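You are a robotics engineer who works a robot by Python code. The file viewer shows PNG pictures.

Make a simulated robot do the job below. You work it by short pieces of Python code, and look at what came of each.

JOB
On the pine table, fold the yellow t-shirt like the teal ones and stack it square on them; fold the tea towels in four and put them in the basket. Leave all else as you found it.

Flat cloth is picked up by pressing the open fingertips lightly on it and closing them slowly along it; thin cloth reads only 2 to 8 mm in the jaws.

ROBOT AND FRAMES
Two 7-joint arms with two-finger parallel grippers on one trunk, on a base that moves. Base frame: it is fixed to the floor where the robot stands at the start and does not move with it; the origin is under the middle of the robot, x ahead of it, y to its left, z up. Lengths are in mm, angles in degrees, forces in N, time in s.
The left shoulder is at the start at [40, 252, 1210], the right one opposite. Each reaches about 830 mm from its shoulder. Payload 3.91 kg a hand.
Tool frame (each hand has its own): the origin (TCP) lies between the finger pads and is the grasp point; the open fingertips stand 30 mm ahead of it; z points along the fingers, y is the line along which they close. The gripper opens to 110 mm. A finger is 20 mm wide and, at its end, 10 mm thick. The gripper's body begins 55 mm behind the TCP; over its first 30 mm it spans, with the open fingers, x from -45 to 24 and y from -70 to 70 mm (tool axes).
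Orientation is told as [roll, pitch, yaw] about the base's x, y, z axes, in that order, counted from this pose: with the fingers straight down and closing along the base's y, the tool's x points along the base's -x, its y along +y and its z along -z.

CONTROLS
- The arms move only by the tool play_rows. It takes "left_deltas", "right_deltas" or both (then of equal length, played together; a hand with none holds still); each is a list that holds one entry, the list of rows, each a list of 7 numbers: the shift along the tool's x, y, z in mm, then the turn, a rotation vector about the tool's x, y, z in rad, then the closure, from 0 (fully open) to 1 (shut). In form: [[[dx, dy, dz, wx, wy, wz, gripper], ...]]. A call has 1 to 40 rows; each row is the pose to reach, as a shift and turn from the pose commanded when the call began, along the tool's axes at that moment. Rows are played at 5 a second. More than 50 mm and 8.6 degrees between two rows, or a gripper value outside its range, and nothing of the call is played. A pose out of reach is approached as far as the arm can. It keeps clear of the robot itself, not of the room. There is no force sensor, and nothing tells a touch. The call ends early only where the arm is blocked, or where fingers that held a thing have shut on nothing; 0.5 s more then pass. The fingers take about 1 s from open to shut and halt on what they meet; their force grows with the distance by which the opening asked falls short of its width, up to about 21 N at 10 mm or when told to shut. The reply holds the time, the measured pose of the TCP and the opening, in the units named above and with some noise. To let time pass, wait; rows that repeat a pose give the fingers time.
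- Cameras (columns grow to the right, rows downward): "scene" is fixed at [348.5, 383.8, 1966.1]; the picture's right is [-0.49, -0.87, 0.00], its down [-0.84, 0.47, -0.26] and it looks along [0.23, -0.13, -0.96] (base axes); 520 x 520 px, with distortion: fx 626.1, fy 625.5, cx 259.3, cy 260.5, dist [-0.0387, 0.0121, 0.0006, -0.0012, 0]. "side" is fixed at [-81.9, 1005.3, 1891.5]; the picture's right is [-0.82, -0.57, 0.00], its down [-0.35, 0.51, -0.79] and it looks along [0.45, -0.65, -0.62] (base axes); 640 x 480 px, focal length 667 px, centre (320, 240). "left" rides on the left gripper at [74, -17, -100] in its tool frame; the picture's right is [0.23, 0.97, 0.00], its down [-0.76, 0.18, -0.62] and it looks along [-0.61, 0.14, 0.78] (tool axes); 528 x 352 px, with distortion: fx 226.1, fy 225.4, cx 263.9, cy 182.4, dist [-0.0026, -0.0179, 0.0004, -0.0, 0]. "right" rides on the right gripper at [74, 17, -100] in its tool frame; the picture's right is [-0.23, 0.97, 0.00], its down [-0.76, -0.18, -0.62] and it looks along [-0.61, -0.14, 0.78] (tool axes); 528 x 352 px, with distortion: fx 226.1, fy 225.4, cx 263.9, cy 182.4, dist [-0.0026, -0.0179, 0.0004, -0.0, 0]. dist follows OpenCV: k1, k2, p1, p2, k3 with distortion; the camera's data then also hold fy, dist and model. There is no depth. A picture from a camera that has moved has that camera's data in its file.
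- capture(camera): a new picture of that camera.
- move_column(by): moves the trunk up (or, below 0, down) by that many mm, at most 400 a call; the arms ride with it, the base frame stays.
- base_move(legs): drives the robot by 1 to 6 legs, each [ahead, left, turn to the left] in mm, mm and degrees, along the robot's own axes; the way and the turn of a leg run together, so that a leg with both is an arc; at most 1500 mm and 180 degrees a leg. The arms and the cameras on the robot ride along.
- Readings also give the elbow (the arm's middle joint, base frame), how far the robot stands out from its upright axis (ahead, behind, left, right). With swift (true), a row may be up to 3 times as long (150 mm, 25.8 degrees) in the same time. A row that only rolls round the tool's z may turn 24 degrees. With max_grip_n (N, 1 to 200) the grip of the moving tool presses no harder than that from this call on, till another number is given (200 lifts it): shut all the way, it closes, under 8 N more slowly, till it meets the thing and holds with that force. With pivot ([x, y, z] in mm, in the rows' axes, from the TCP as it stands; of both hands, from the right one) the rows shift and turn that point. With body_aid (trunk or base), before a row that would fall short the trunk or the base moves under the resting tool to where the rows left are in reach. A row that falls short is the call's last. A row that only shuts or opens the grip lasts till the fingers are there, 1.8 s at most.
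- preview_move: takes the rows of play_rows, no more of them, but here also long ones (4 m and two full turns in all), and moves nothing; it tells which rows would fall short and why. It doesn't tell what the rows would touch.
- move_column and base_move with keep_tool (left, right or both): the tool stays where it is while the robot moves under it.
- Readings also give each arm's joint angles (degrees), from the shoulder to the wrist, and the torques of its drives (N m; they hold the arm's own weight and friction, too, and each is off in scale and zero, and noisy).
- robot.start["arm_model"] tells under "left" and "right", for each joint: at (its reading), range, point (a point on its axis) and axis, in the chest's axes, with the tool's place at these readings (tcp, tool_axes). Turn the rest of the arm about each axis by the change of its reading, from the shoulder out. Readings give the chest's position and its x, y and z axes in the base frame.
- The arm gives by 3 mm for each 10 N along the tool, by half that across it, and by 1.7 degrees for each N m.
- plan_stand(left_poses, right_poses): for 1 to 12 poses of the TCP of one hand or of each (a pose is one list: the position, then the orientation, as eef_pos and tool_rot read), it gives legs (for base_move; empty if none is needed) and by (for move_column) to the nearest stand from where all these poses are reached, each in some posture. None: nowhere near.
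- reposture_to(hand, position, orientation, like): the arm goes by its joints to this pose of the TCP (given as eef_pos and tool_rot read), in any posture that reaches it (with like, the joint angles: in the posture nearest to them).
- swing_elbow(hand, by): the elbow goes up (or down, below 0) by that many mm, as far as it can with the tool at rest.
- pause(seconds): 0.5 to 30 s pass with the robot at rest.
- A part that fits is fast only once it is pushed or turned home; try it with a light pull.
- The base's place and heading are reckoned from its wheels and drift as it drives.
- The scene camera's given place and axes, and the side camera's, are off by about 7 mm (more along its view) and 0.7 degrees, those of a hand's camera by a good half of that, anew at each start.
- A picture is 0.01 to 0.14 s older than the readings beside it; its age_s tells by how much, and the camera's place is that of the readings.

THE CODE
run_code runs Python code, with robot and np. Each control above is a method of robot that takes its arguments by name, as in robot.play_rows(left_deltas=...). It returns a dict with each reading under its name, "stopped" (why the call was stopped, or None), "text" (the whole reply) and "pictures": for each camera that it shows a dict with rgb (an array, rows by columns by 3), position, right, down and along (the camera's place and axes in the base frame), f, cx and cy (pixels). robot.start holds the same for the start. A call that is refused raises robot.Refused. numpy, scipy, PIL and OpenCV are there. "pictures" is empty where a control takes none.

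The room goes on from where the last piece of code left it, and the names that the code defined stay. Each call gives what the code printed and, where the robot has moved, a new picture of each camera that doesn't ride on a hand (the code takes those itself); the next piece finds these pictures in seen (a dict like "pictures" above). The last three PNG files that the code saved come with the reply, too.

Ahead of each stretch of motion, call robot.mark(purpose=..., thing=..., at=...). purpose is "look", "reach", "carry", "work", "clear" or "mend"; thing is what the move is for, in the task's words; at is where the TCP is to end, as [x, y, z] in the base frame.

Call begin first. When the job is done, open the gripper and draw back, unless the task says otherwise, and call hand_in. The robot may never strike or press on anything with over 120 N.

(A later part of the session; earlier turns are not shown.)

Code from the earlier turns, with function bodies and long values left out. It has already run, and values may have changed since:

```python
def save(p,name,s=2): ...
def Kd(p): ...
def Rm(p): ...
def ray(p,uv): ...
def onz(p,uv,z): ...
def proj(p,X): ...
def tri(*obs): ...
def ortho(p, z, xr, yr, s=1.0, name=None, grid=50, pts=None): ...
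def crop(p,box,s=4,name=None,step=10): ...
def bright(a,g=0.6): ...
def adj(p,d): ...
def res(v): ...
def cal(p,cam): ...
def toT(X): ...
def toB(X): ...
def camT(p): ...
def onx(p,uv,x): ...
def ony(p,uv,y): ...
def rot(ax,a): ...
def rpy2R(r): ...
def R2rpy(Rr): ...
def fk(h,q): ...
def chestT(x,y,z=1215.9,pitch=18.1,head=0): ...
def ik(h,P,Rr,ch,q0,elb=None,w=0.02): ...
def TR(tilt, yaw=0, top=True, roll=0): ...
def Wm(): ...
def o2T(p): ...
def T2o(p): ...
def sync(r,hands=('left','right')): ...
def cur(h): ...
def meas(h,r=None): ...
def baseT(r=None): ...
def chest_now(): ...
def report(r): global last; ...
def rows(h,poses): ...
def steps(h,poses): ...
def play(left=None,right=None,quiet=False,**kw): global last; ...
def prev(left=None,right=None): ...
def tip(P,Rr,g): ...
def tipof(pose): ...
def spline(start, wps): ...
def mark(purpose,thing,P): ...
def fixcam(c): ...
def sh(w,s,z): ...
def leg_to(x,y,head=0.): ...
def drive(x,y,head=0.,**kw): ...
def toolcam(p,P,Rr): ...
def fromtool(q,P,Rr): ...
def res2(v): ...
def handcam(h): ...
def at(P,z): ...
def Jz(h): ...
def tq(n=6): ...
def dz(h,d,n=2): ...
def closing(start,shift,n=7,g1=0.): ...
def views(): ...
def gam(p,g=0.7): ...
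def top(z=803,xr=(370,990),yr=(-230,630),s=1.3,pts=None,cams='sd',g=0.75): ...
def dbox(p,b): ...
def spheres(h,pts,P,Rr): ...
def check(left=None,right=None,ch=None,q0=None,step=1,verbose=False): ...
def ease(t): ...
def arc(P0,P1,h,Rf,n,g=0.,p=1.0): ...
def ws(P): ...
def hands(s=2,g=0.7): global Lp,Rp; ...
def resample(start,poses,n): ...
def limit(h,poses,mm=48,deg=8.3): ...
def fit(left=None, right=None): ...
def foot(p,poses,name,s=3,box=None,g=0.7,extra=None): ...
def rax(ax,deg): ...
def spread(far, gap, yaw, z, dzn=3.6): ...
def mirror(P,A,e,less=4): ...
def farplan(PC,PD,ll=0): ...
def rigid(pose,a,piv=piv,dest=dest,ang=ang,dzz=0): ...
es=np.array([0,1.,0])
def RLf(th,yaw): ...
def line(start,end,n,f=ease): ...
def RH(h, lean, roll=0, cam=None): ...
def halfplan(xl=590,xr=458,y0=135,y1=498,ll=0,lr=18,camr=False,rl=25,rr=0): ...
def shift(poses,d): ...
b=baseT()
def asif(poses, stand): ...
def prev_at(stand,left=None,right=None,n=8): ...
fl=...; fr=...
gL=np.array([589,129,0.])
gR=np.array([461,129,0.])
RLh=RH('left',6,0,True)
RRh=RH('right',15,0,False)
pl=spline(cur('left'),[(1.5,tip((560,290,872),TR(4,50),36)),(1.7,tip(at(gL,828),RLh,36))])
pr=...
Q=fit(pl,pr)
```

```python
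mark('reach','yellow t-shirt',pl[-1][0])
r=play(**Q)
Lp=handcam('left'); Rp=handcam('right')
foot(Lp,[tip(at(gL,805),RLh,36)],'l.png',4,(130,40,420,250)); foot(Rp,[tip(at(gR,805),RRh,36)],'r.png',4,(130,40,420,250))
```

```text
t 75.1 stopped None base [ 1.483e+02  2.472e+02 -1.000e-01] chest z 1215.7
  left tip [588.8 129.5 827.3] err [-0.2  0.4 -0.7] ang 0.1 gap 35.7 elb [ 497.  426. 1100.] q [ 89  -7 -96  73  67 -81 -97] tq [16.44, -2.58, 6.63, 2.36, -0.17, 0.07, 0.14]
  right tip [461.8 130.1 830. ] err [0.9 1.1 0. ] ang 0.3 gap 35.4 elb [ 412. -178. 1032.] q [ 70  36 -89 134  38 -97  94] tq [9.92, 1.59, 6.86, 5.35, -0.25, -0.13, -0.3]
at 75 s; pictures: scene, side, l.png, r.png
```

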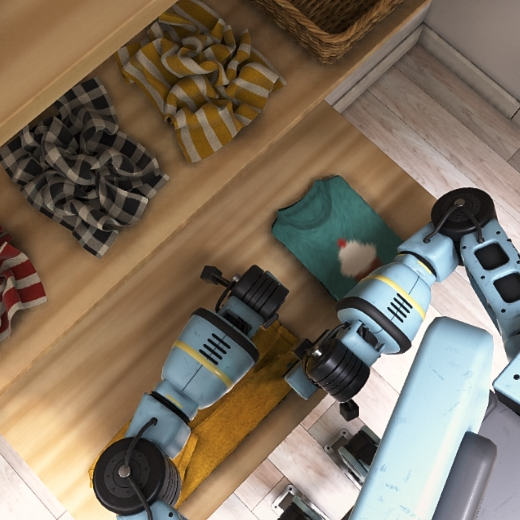

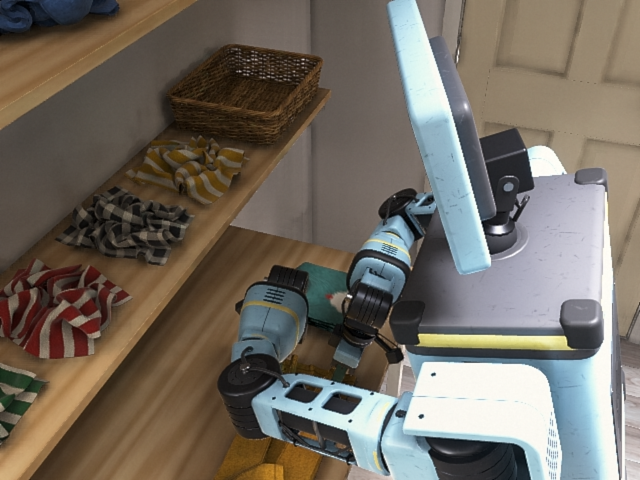

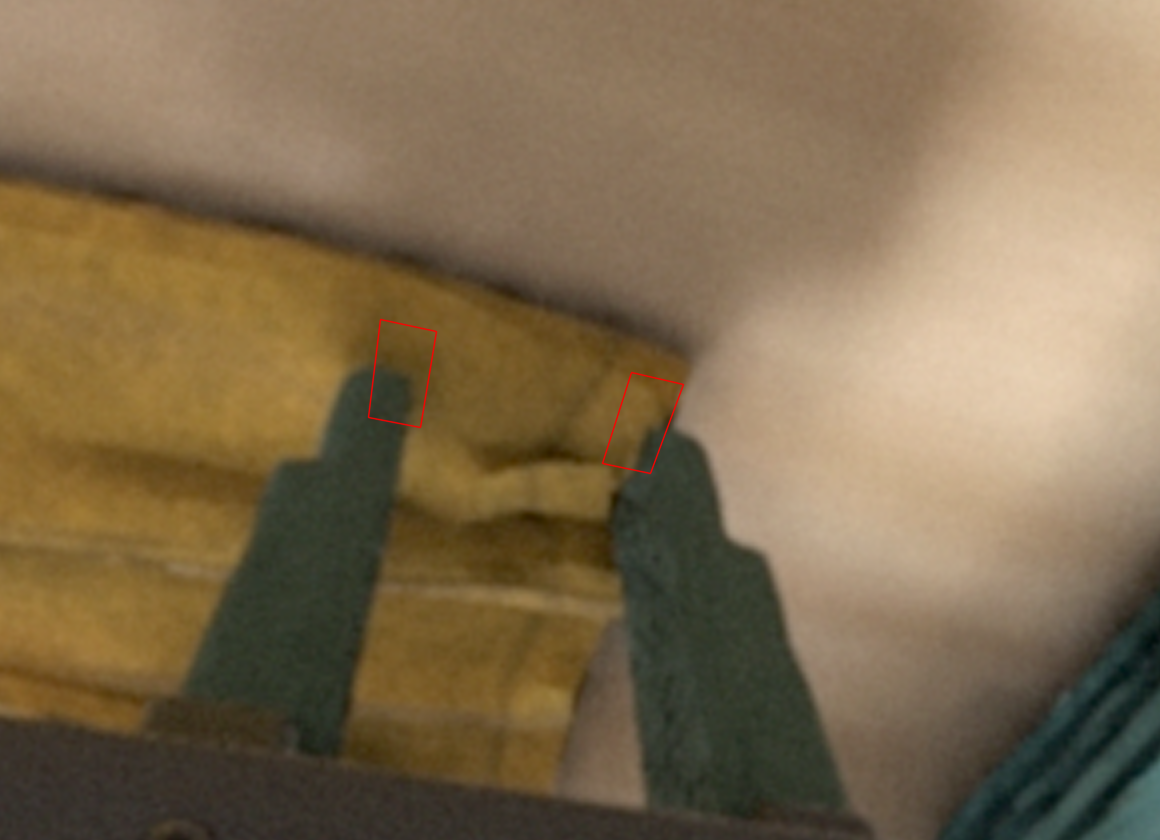

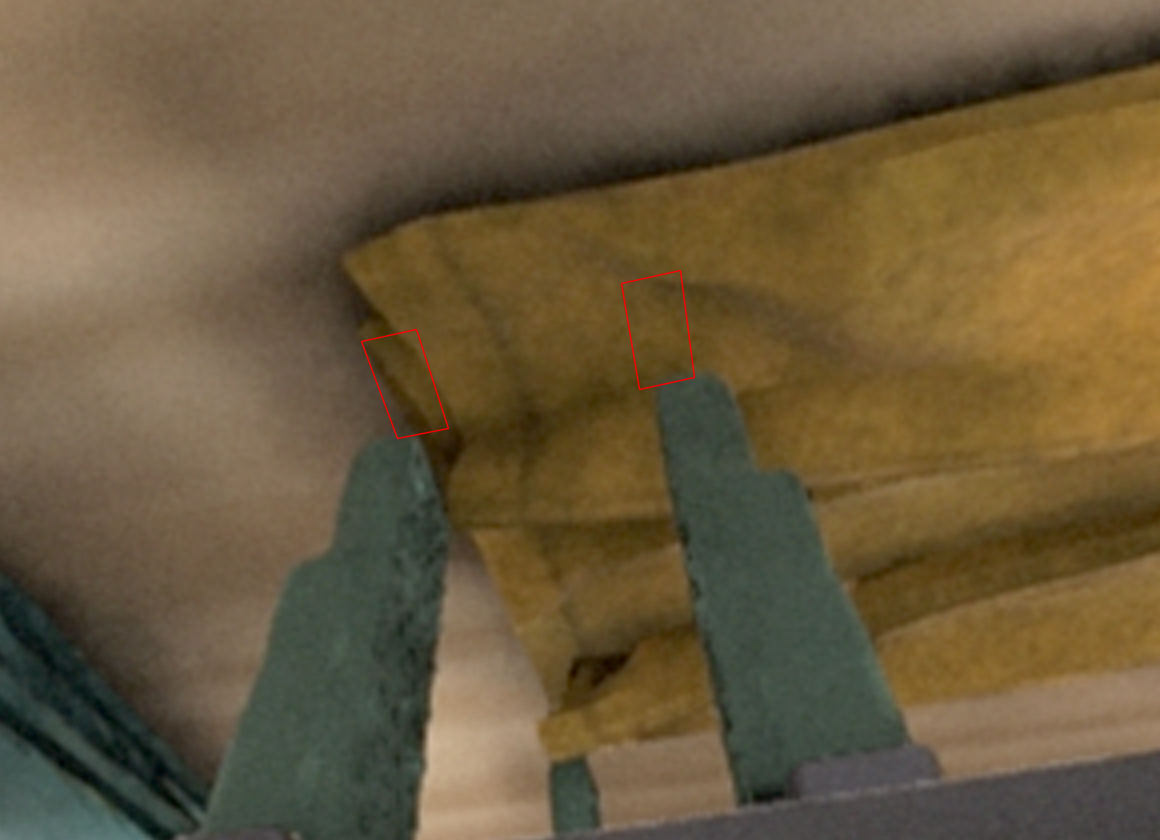

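```python
def press(targets,want=2.0,T=0.9,tol=(1.0,3.5)):
    # targets: {hand: pose}; go there, then trim the depth once or twice if the give is off
    P={h:spline(cur(h),[(T,targets[h])]) for h in targets}
    r=play(**P,quiet=True)
    for k in range(4):
        e={h:(meas(h)[0]-cur(h)[0])[2] for h in targets}; print('give',{h:round(e[h],1) for h in e})
        bad={h:(e[h]-want if e[h]>0.7 else -2.8) for h in e if not tol[0]<=e[h]<=tol[1]}
        if not bad: break
        r=play(**{h:dz(h,bad[h],1) for h in bad},quiet=True)
    return r
gR=gR+[-3,4,0]; gL=gL+[0,1,0]
press({'left':tip(at(gL,801.8),RLh,36),'right':tip(at(gR,802.2),RRh,36)})
r=play(closing(cur('left'),es*12,6),closing(cur('right'),es*12,6)); hands(1.5)
```

```text
give {'left': np.float64(3.3), 'right': np.float64(2.2)}
t 77.9 stopped None base [ 1.483e+02  2.472e+02 -1.000e-01] chest z 1215.6
  left tip [588.9 141.3 804.8] err [-0.2 -0.4  3. ] ang 0.6 gap 8.2 elb [ 495.  437. 1087.] q [ 87  -5 -97  74  65 -78 -97] tq [14.33, -0.97, 4.12, 1.44, -0.11, -0.4, 0.04]
  right tip [458.2 145.4 804.1] err [0.2 0.5 1.9] ang 0.4 gap 2.4 elb [ 412. -161. 1017.] q [ 68  32 -92 130  34 -95  95] tq [7.81, 0.23, 5.51, 4.64, -0.01, 0.17, -0.24]
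at 78 s; pictures: scene, side, l.png, r.png
```

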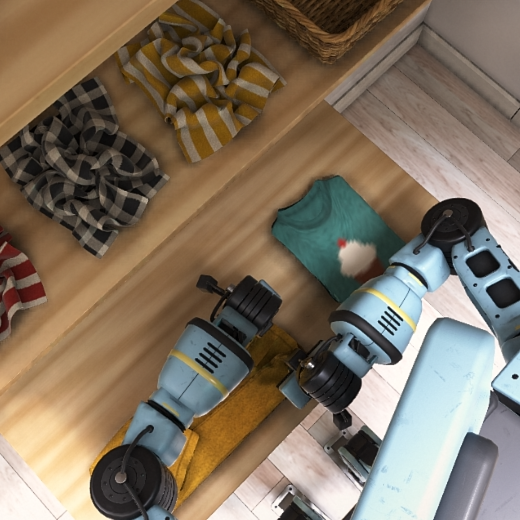

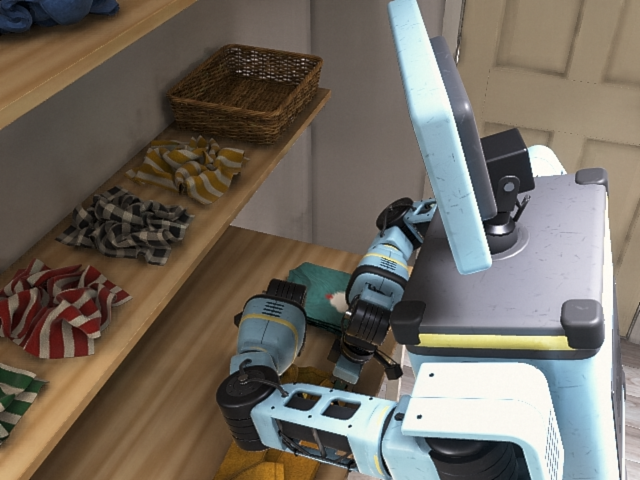

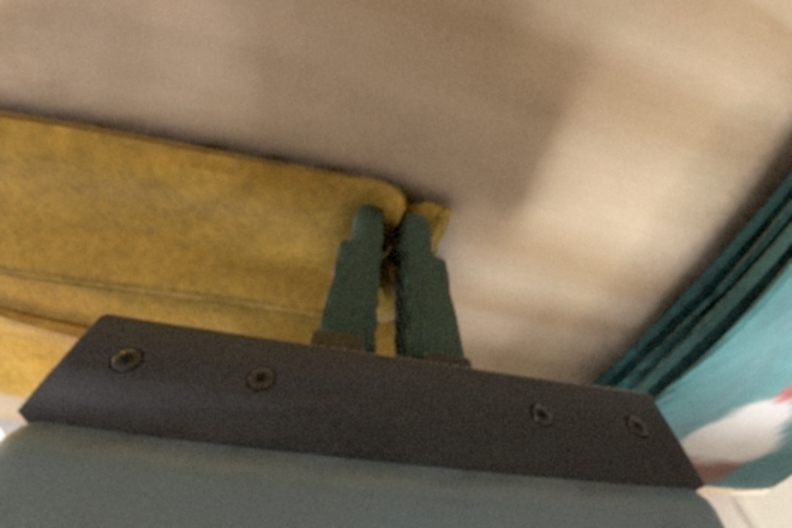

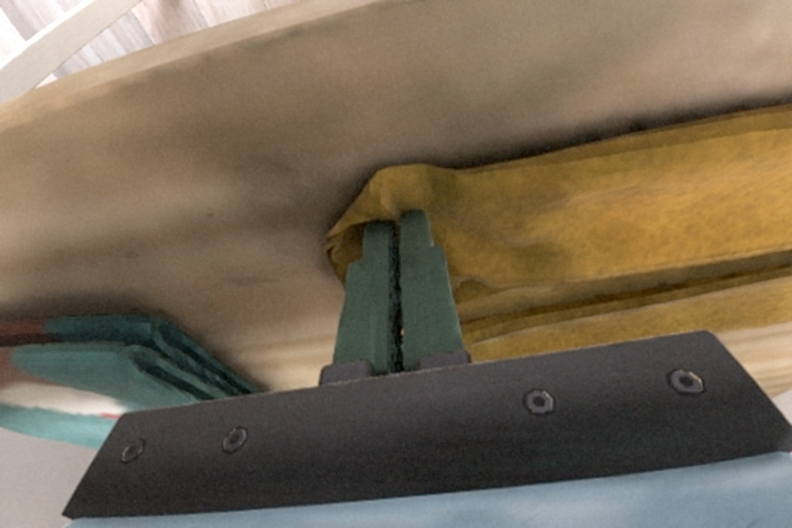

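```python
crop(gam(Rp,0.55)['rgb'],(190,85,370,245),7,'r.png')
S,D=fixcam('scene'),fixcam('side')
crop(gam(S,0.6)['rgb'],(230,310,340,420),8,'s.png'); crop(gam(D,0.6)['rgb'],(270,340,380,420),8,'d.png');
```

```text
at 78 s; pictures: r.png, s.png, d.png
```

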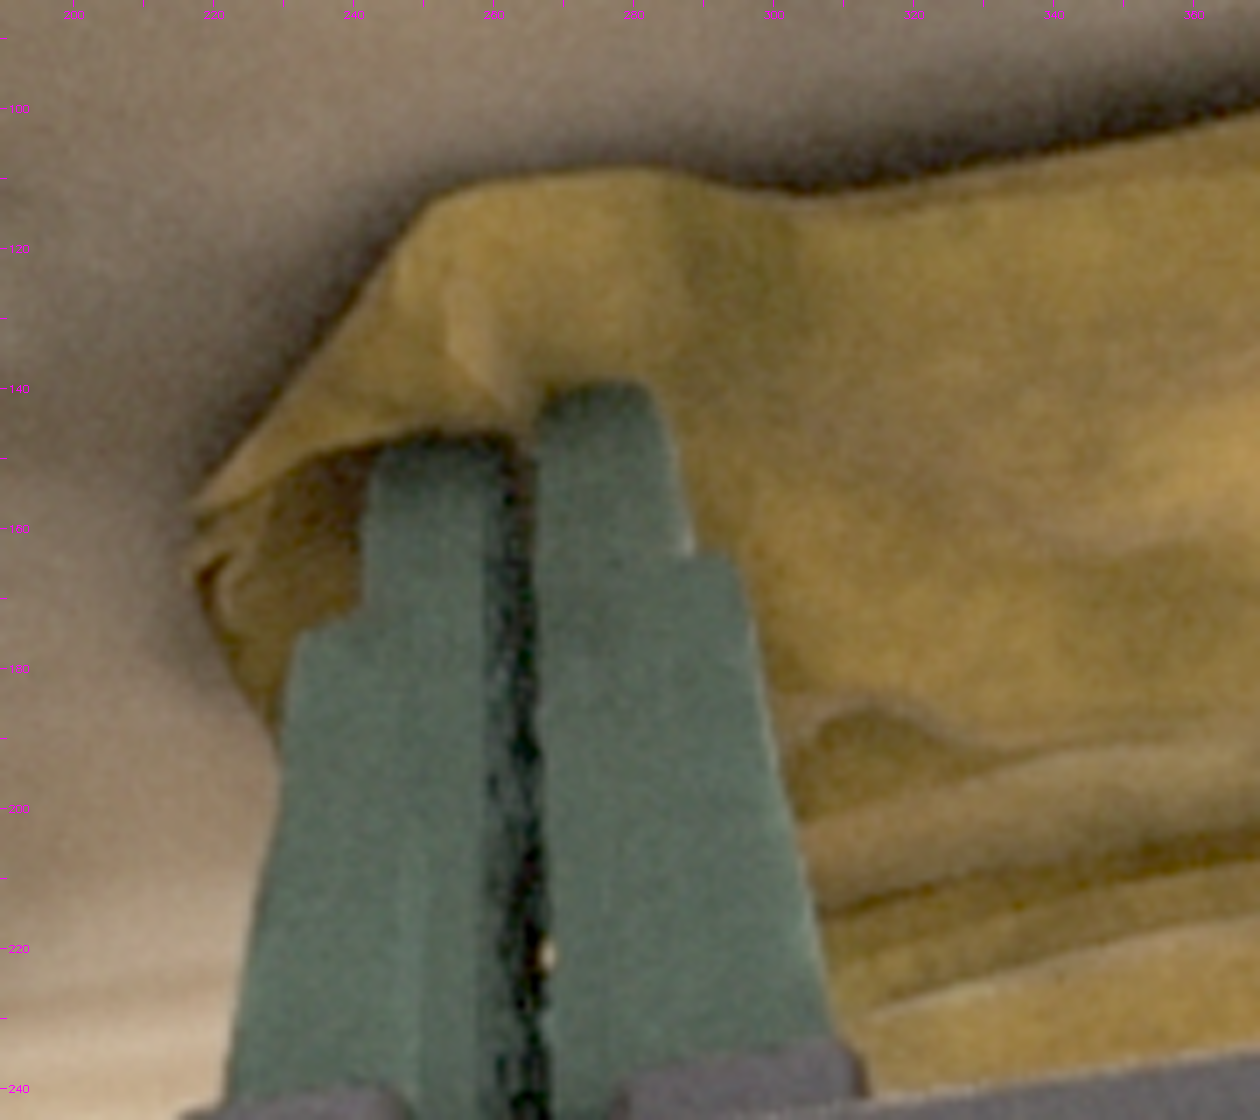

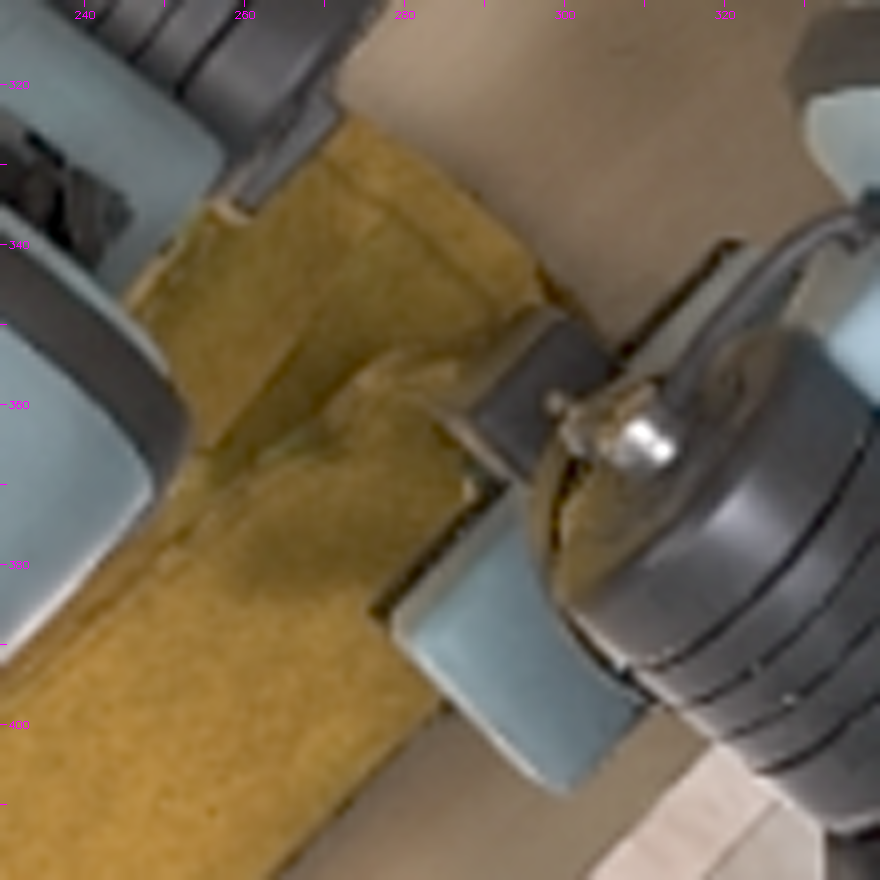

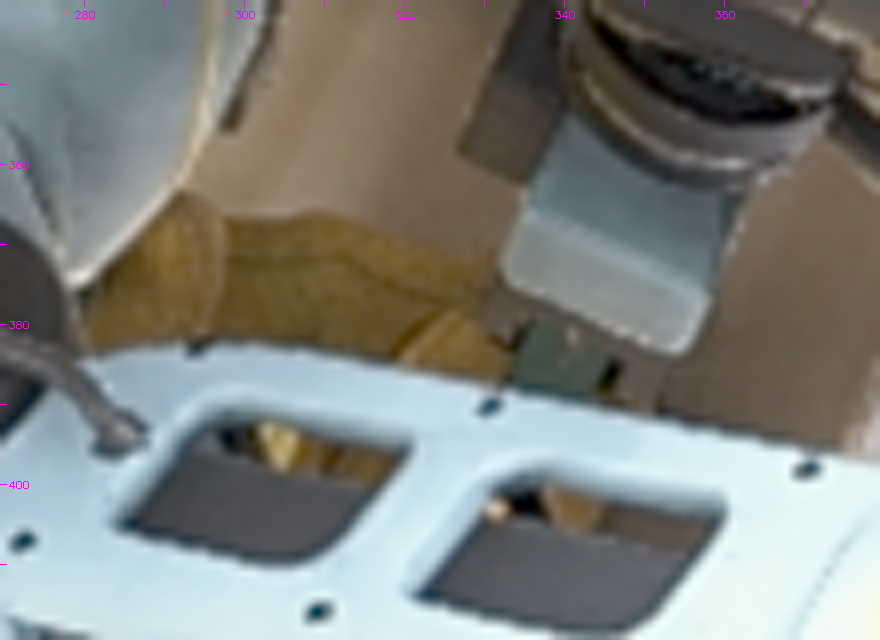

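```python
aL=tip((589,320,976),RH('left',13,4,True),0); aR=tip((459,321,976),RH('right',22,0,False),0)
pl=line(cur('left'),aL,14); pr=line(cur('right'),aR,14)
check(pl,pr,step=2); prev(pl,pr)
mark('work','yellow t-shirt',pl[-1][0])
r=play(pl,pr); hands(1.5)
```

```text
left ikerr 0.0 {'shelf': (33, 'cam', 13), 'upper': (351, 'wrist', 13), 'wall': (299, 'cam', 1), 'table': (86, 'body', 1)} qmin [ 88.  -3. -97.  76.  65. -88. -96.] qmax [102.  31. -86. 117.  73. -79. -91.]
right ikerr 0.0 {'shelf': (141, 'fore', 13), 'upper': (435, 'fore', 13), 'wall': (423, 'fore', 13), 'table': (87, 'body', 1)} qmin [  68.   -5.  -91.  118.   34. -115.   96.] qmax [ 89.  31. -84. 130.  56. -97. 112.]
arm-arm (46, 'wrist', 'fore', 5)
left rows 14 max step [26.6  0.9]
right rows 14 max step [26.2  0.7]
every row is in reach
t 81.2 stopped None base [ 1.483e+02  2.472e+02 -1.000e-01] chest z 1216.1
  left tip [589.  321.2 975.7] err [ 0.1  1.2 -0.3] ang 0.2 gap 3.7 elb [ 490.  641. 1182.] q [102  31 -88 117  73 -87 -93] tq [15.67, -0.33, 7.3, 0.52, -0.27, 0.06, 0.13]
  right tip [459.2 322.7 976.4] err [0.2 1.7 0.4] ang 0.1 gap 2.4 elb [ 515.   47. 1198.] q [106  -4 -94 118  68 -99 121] tq [11.69, 0.5, 9.05, 1.54, -0.39, -0.29, -0.3]
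at 81 s; pictures: scene, side, l.png, r.png
```

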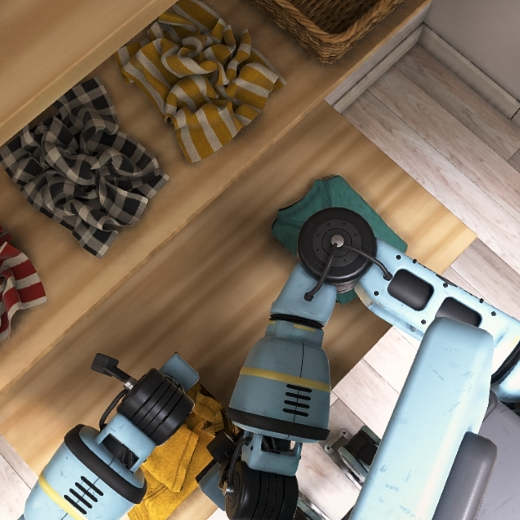

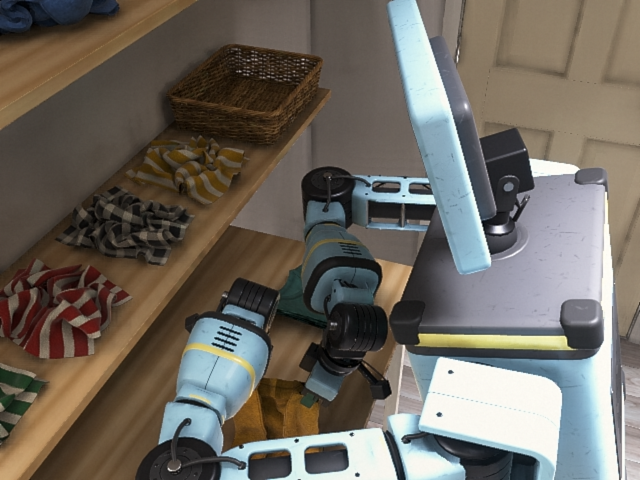

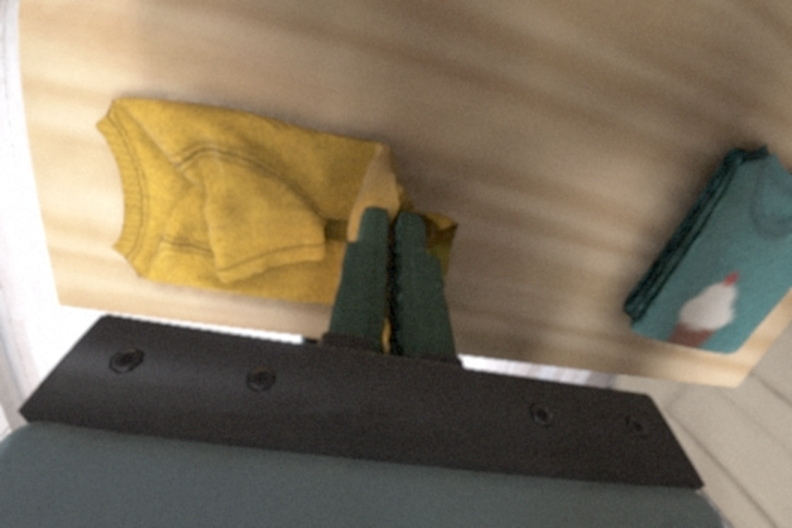

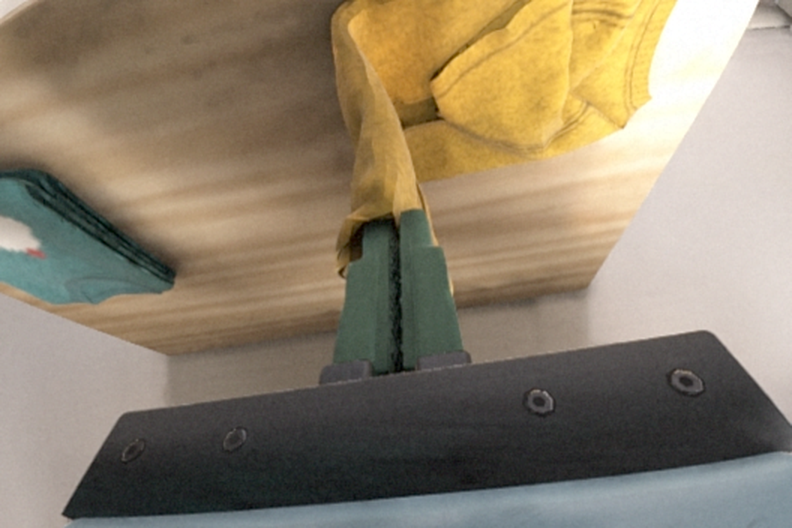

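```python
for uv in((64,84),(75,164)): print('neck',onz(Lp,uv,804).round(1))
print('fold near',onz(Rp,(222,12),812).round(1),'fold far',onz(Lp,(258,97),812).round(1))
eL=tip((589,481,826),RH('left',10,25,True),0); eR=tip((459,481,826),RH('right',16,22,False),0)
pl=line(cur('left'),eL,14); pr=line(cur('right'),eR,14)
for st in((148,370,0),(148,400,0),(135,400,0)):
    print(st); check(pl,pr,ch=chestT(st[0],st[1]),step=3); print(prev_at(st,[cur('left')]+pl,[cur('right')]+pr))
```

```text
neck [576.8 541.6 804. ]
neck [472.  540.9 804. ]
fold near [440.4 298.9 812. ] fold far [608.7 311.2 812. ]
(148, 370, 0)
left ikerr 0.0 {'shelf': (34, 'cam', 1), 'upper': (358, 'fore', 1), 'wall': (308, 'cam', 13), 'table': (70, 'body', 13)} qmin [  82.   11.  -92.  103.   63.  -87. -109.] qmax [102.  46. -88. 113.  71. -51. -88.]
right ikerr 0.0 {'shelf': (121, 'fore', 4), 'upper': (348, 'fore', 1), 'wall': (402, 'fore', 4), 'table': (76, 'body', 13)} qmin [  91.  -23. -111.   81.   66. -100.  106.] qmax [107.  15. -97. 137.  68. -98. 121.]
arm-arm (31, 'fore', 'wrist', 4)
right hand would fall short: row 19, 21, 22 (row 19: the arm would meet the robot's body; short by 4.0 mm and 0.0 degrees; no clear posture reaches the last pose from here; it does with the base 71.0 mm ahead and 71.0 to the left;
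(148, 400, 0)
left ikerr 0.0 {'shelf': (34, 'cam', 1), 'upper': (357, 'fore', 1), 'wall': (308, 'cam', 13), 'table': (70, 'body', 13)} qmin [  83.    6.  -92.   98.   62.  -87. -105.] qmax [102.  41. -88. 111.  71. -53. -88.]
right ikerr 0.0 {'shelf': (122, 'fore', 4), 'upper': (350, 'fore', 1), 'wall': (404, 'fore', 4), 'table': (76, 'body', 13)} qmin [  92.  -18. -111.   89.   65. -100.  109.] qmax [107.  21. -98. 141.  67. -98. 121.]
arm-arm (35, 'fore', 'wrist', 4)
every row is in reach
(135, 400, 0)
left ikerr 0.0 {'shelf': (34, 'cam', 1), 'upper': (358, 'wrist', 1), 'wall': (308, 'cam', 13), 'table': (70, 'body', 13)} qmin [  83.    6.  -91.   95.   63.  -86. -108.] qmax [102.  40. -88. 108.  71. -53. -90.]
right ikerr 0.0 {'shelf': (136, 'fore', 4), 'upper': (356, 'fore', 1), 'wall': (417, 'fore', 4), 'table': (76, 'body', 13)} qmin [  92.  -17. -111.   87.   64. -100.  107.] qmax [107.  22. -98. 140.  67. -96. 118.]
arm-arm (32, 'fore', 'wrist', 4)
every row is in reach
at 81 s; pictures: scene, side
```

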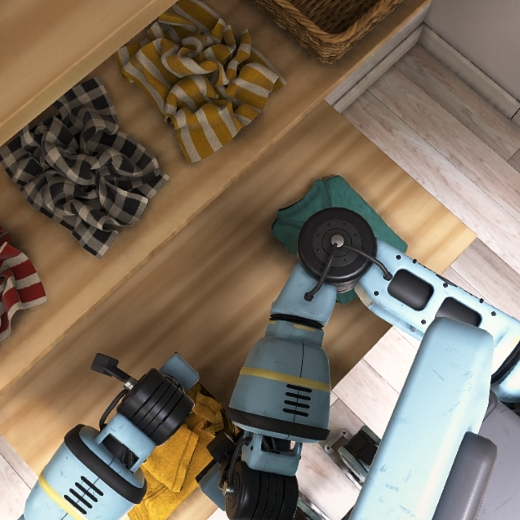

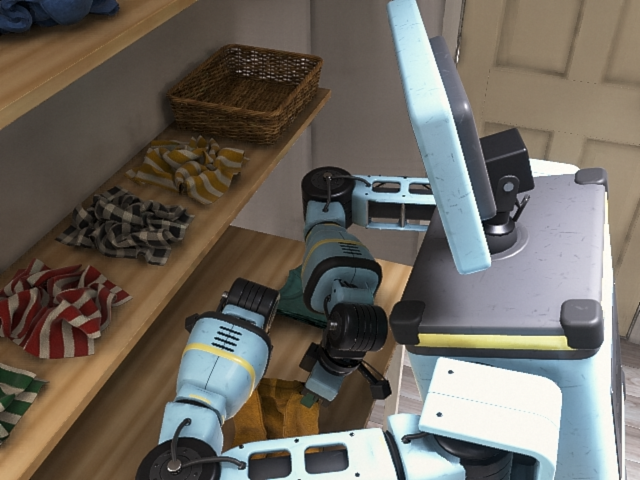

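```python
eL=tip((589,477,826),RH('left',10,25,True),0); eR=tip((459,477,826),RH('right',16,22,False),0)
mark('work','yellow t-shirt',eL[0])
r=drive(142,400,0,keep_tool='both')
assert not r['stopped']
pl=line(cur('left'),eL,14); pr=line(cur('right'),eR,14)
prev(pl,pr)
Lp=handcam('left')
for uv in((64,84),(75,164)): print('neck',onz(Lp,uv,804).round(1))
save(gam(Lp),'l.png',1.5)
```

```text
leg [-6.400e+00  1.528e+02  1.000e-01]
t 85.1 stopped None base [ 1.404e+02  3.929e+02 -2.000e-01] chest z 1215.9
  left tip [589.  318.8 975.4] err [0. 0. 0.] ang 0.0 gap 3.7 elb [ 515.  641. 1182.] q [103   4 -88  95  72 -88 -88] tq [16.52, -0.34, 7.71, 0.76, -0.27, 0.11, 0.1]
  right tip [459.2 319.5 975.7] err [0. 0. 0.] ang 0.0 gap 2.4 elb [ 498.   37. 1201.] q [107  23 -96 142  65 -97 118] tq [11.5, -0.1, 7.55, 1.53, -0.4, -0.42, -0.25]
left rows 14 max step [24.2  2.3]
right rows 14 max step [24.1  2.4]
every row is in reach
neck [575.8 539.  804. ]
neck [471. 538. 804.]
at 85 s; pictures: scene, side, l.png
```

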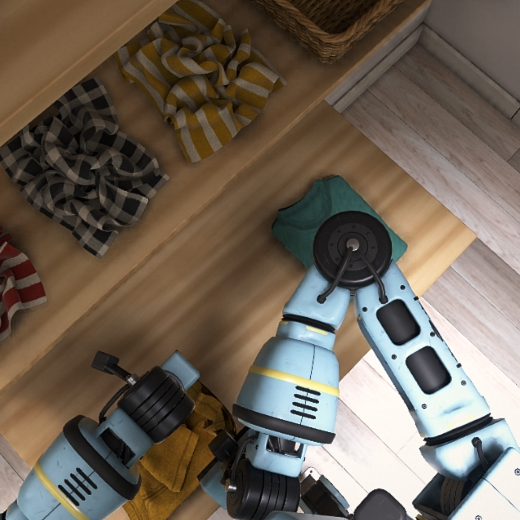

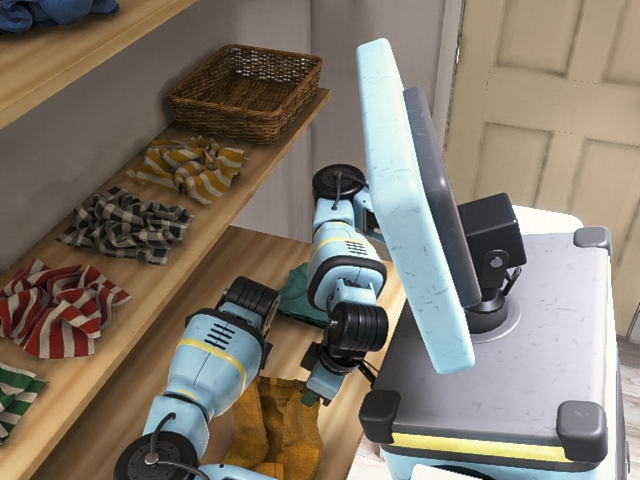

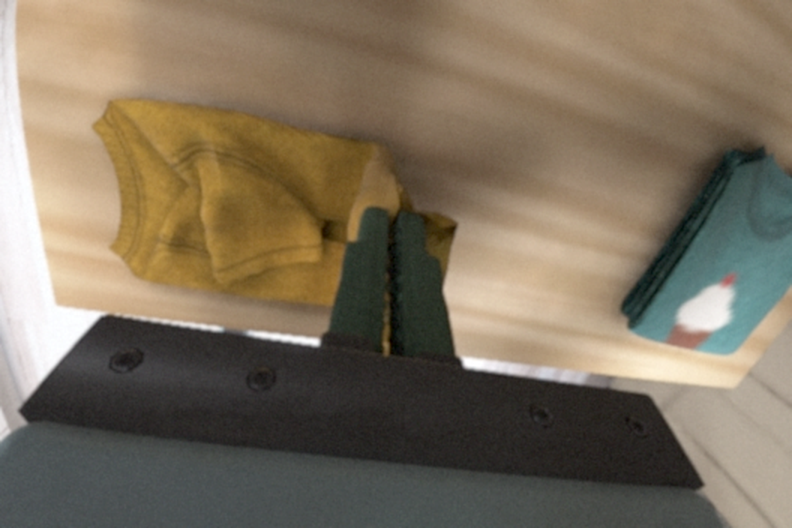

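```python
r=play(pl,pr); hands(1.5)
S,D=fixcam('scene'),fixcam('side')
ortho(gam(S,0.6),812,(380,720),(200,600),2.5,'so.png',grid=50);
```

```text
t 88.4 stopped None base [ 1.404e+02  3.929e+02 -2.000e-01] chest z 1216.6
  left tip [589.3 477.2 826.2] err [0.3 0.3 0.2] ang 0.1 gap 3.7 elb [ 424.  843. 1090.] q [  82   41  -91  109   63  -53 -107] tq [13.87, 1.16, 7.09, 2.82, -0.05, 0.51, 0.08]
  right tip [459.  476.9 825.6] err [ 0.  -0.1 -0.4] ang 0.0 gap 2.4 elb [ 474.  273. 1118.] q [  93  -18 -112   88   68  -99  108] tq [12.08, -2.95, 8.8, 2.53, -0.07, -0.54, -0.25]
at 89 s; pictures: scene, side, l.png, r.png, so.png
```

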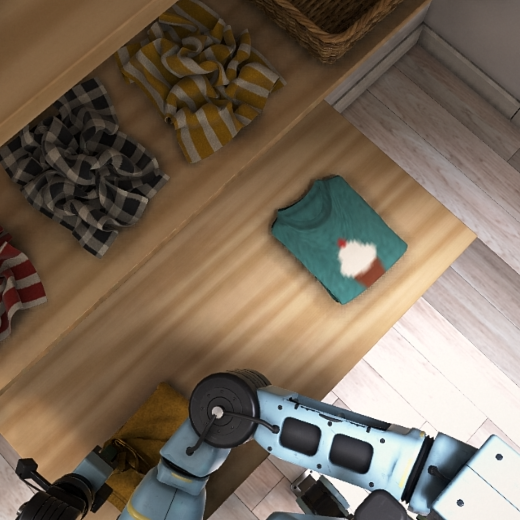

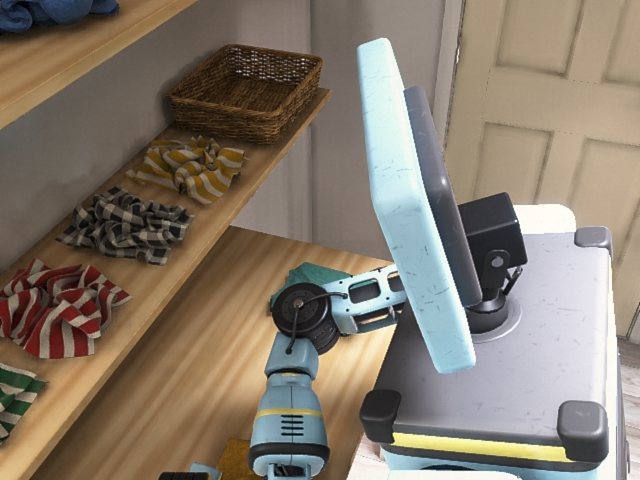

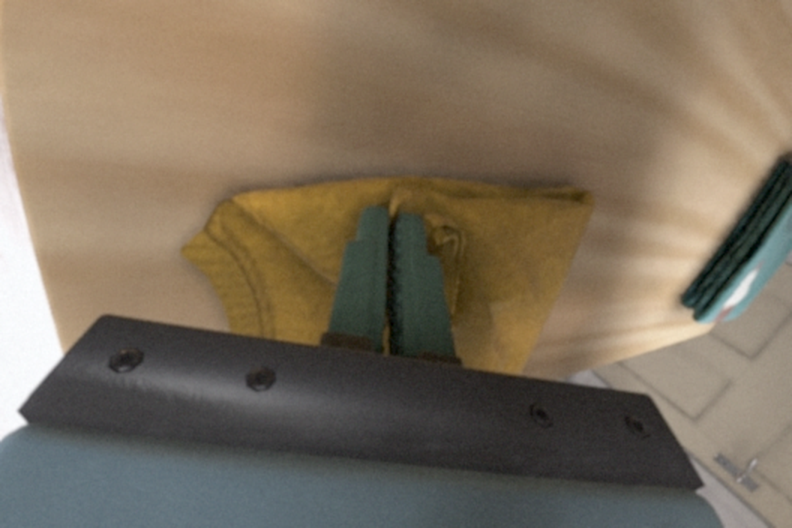

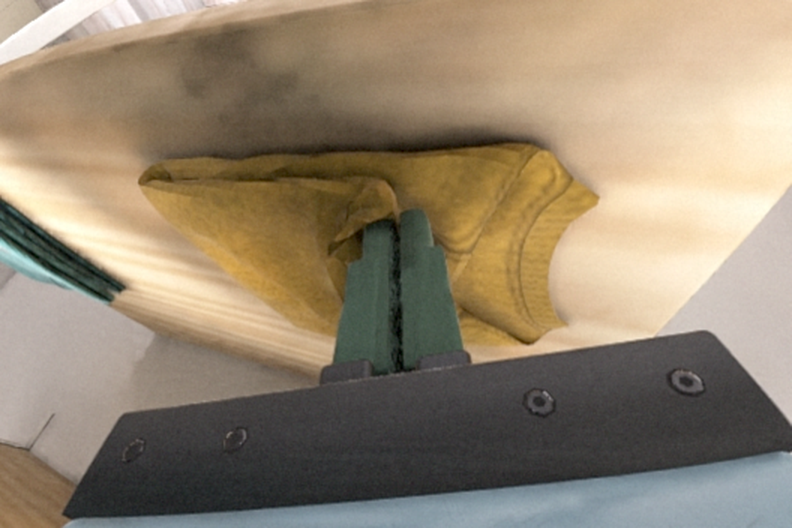

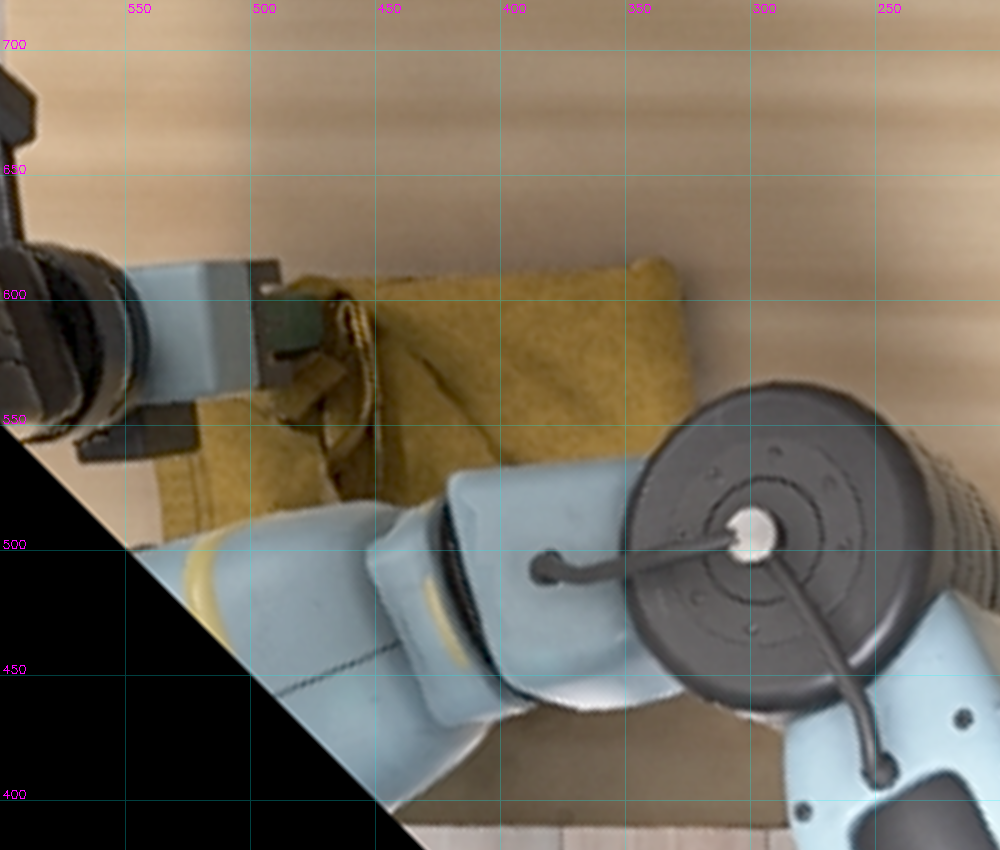

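```python
print('L neck',onz(Lp,(121,166),804).round(1),'fold',onz(Lp,(395,130),810).round(1),onz(Lp,(349,248),810).round(1))
print('R neck',onz(Rp,(399,133),804).round(1),onz(Rp,(378,216),804).round(1),'fold',onz(Rp,(92,120),810).round(1))
ortho(gam(Lp,0.6),810,(400,660),(280,580),3,'lo.png',grid=20); ortho(gam(Rp,0.7),810,(400,660),(280,580),3,'ro.png',grid=20);
```

```text
L neck [568.9 557.6 804. ] fold [610.9 315.2 810. ] [433.6 283.2 810. ]
R neck [453.6 551.2 804. ] [556.4 558.4 804. ] fold [452.7 298.5 810. ]
at 89 s; pictures: lo.png, ro.png
```

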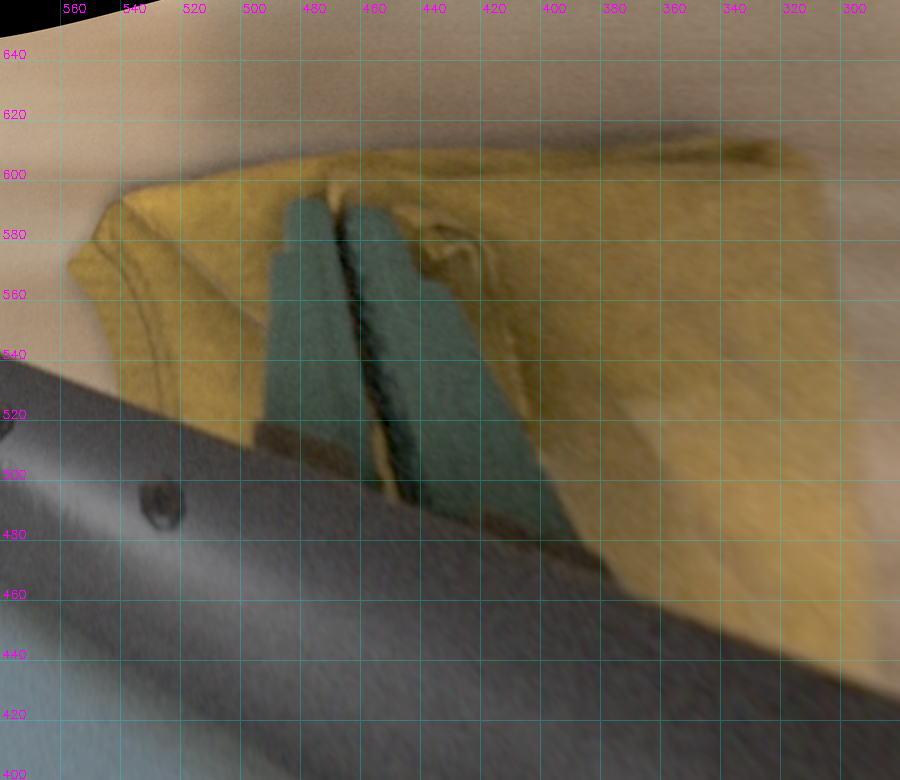

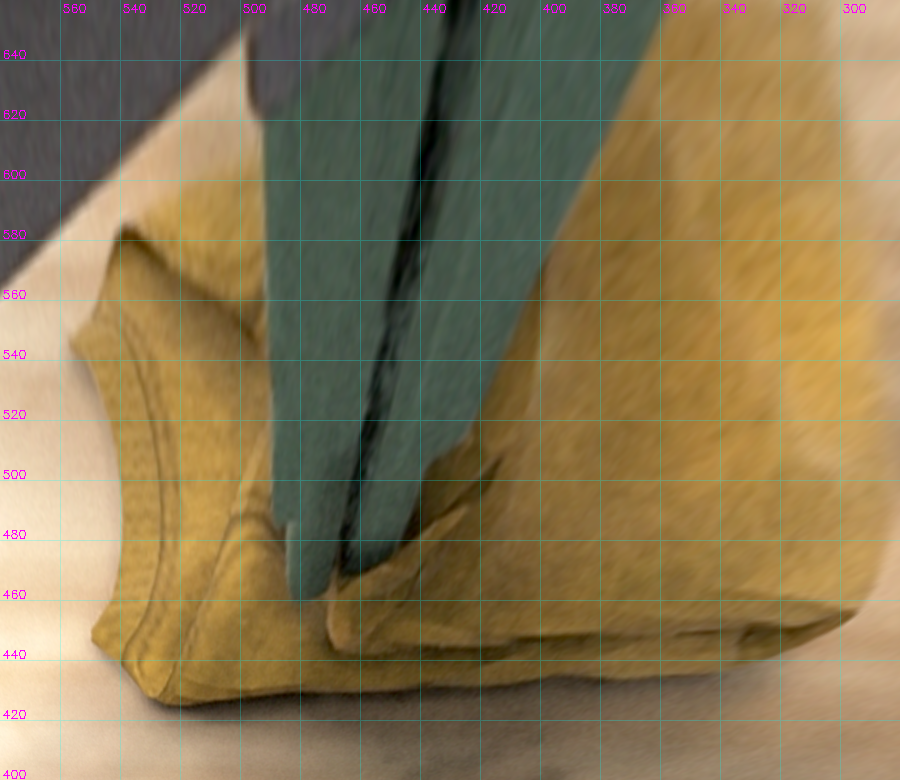

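```python
pl=spline(cur('left'),[(0.8,tip((589,484,825),RH('left',10,25,True),0))]); pr=spline(cur('right'),[(0.8,tip((457,496,825),RH('right',15,16,False),0))])
pl+=spline(pl[-1],[(0.8,tip((589,497,828),RH('left',10,20,True),28)),(0.8,tip((589,508,868),RH('left',10,8,True),34))])
pr+=spline(pr[-1],[(0.8,tip((457,509,829),RH('right',14,8,False),26)),(0.8,tip((457,514,870),RH('right',14,0,False),34))])
check(pl,pr,step=2); prev(pl,pr)
```

```text
left ikerr 0.0 {'shelf': (101, 'cam', 11), 'upper': (438, 'fore', 11), 'wall': (308, 'cam', 11), 'table': (69, 'body', 3)} qmin [  82.   38.  -93.  109.   63.  -73. -108.] qmax [  91.   42.  -91.  113.   64.  -52. -101.]
right ikerr 0.0 {'shelf': (144, 'fore', 11), 'upper': (418, 'fore', 11), 'wall': (427, 'fore', 11), 'table': (80, 'body', 1)} qmin [  92.  -18. -111.   88.   62.  -97.  109.] qmax [  95.   -9. -103.  102.   67.  -88.  114.]
arm-arm (35, 'fore', 'wrist', 0)
left rows 12 max step [14.3  4. ]
right rows 12 max step [14.1  2.6]
every row is in reach
at 89 s; pictures: scene, side
```

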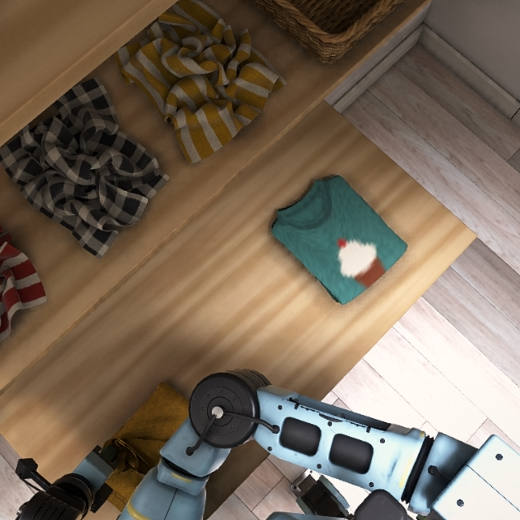

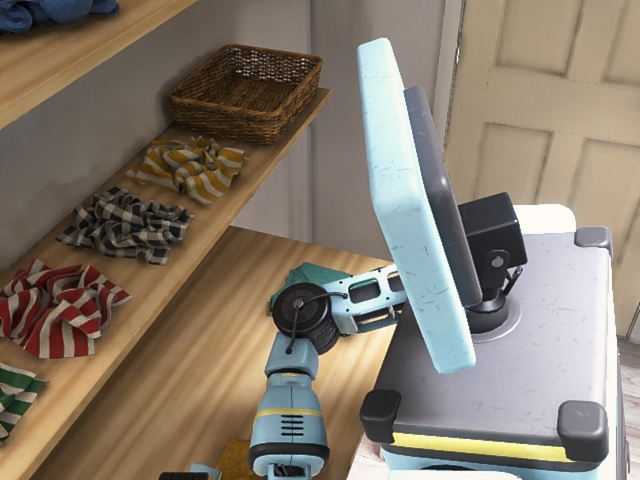

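```python
r=play(pl[:4],pr[:4],quiet=True)
mark('clear','yellow t-shirt',pl[-1][0])
r=play(pl[4:],pr[4:]); hands(1.5)
ortho(gam(Lp,0.6),814,(400,660),(280,580),3,'lo.png',grid=20);
```

```text
t 92.2 stopped None base [ 1.403e+02  3.929e+02 -2.000e-01] chest z 1216.6
  left tip [589.6 507.8 868.2] err [ 0.5 -0.3  0.1] ang 0.2 gap 32.3 elb [ 452.  826. 1130.] q [  92   38  -94  113   64  -73 -101] tq [14.96, 0.37, 7.16, 1.92, -0.15, 0.23, 0.06]
  right tip [456.9 513.6 869.4] err [-0.2 -0.5 -0.6] ang 0.2 gap 34.7 elb [ 495.  222. 1131.] q [  95   -9 -103  102   62  -88  114] tq [12.48, -2.65, 9.26, 2.28, -0.18, -0.29, -0.32]
at 93 s; pictures: scene, side, l.png, r.png, lo.png
```

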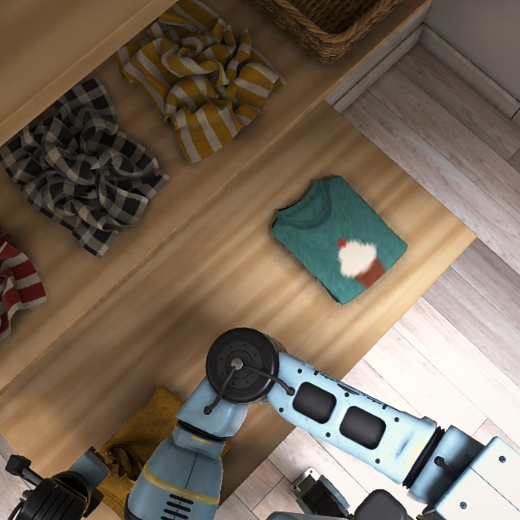

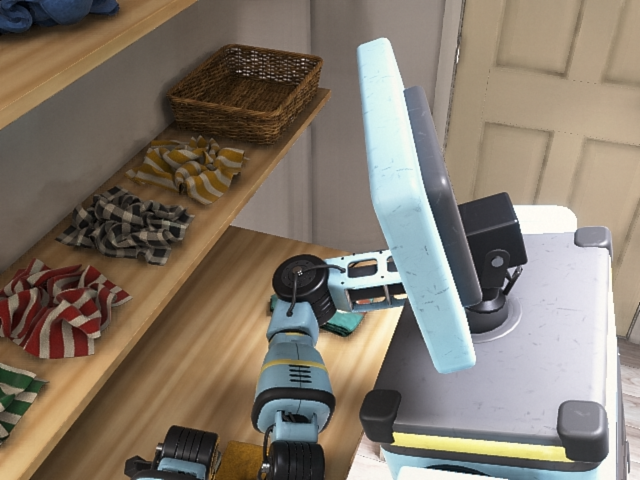

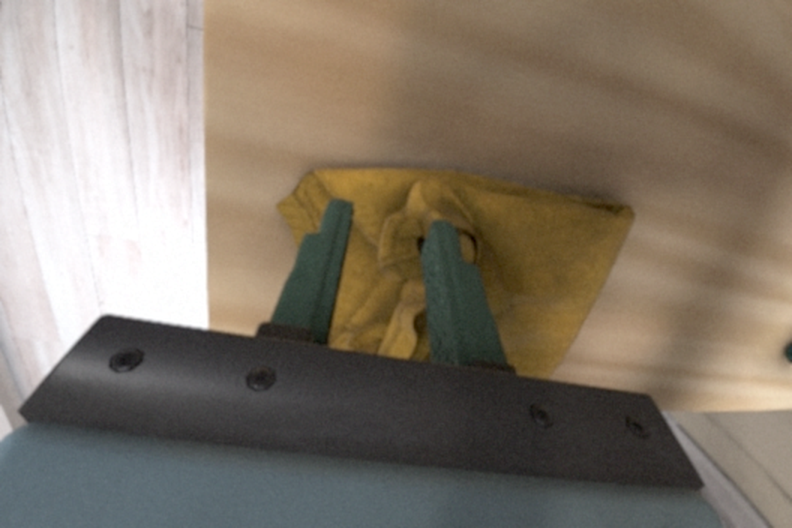

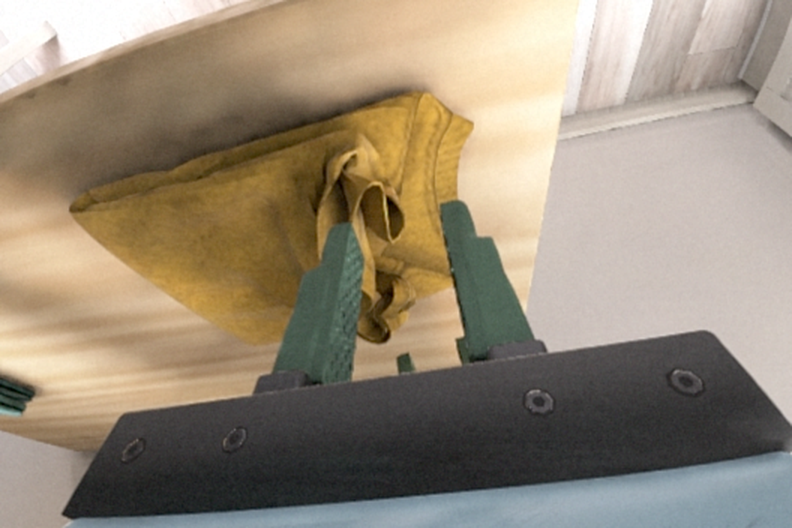

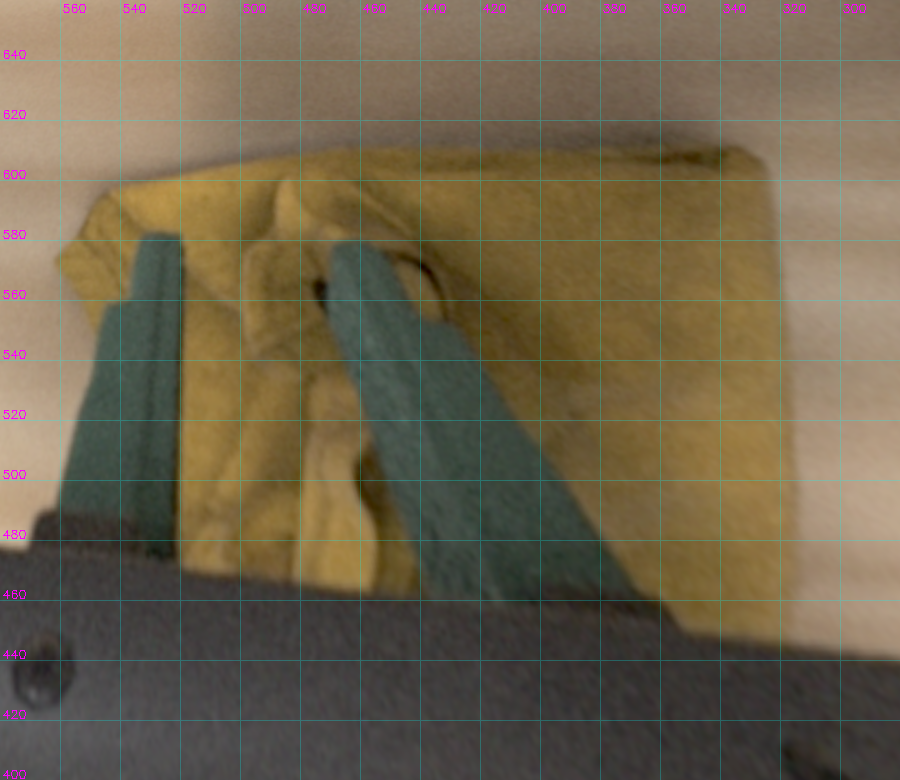

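```python
crop(gam(Rp,0.8)['rgb'],(130,50,340,250),6,'r.png'); crop(gam(Lp,0.6)['rgb'],(170,95,400,255),6,'l.png')
S=fixcam('scene'); crop(gam(S,0.55)['rgb'],(70,370,220,520),7,'s.png');
```

```text
at 93 s; pictures: r.png, l.png, s.png
```

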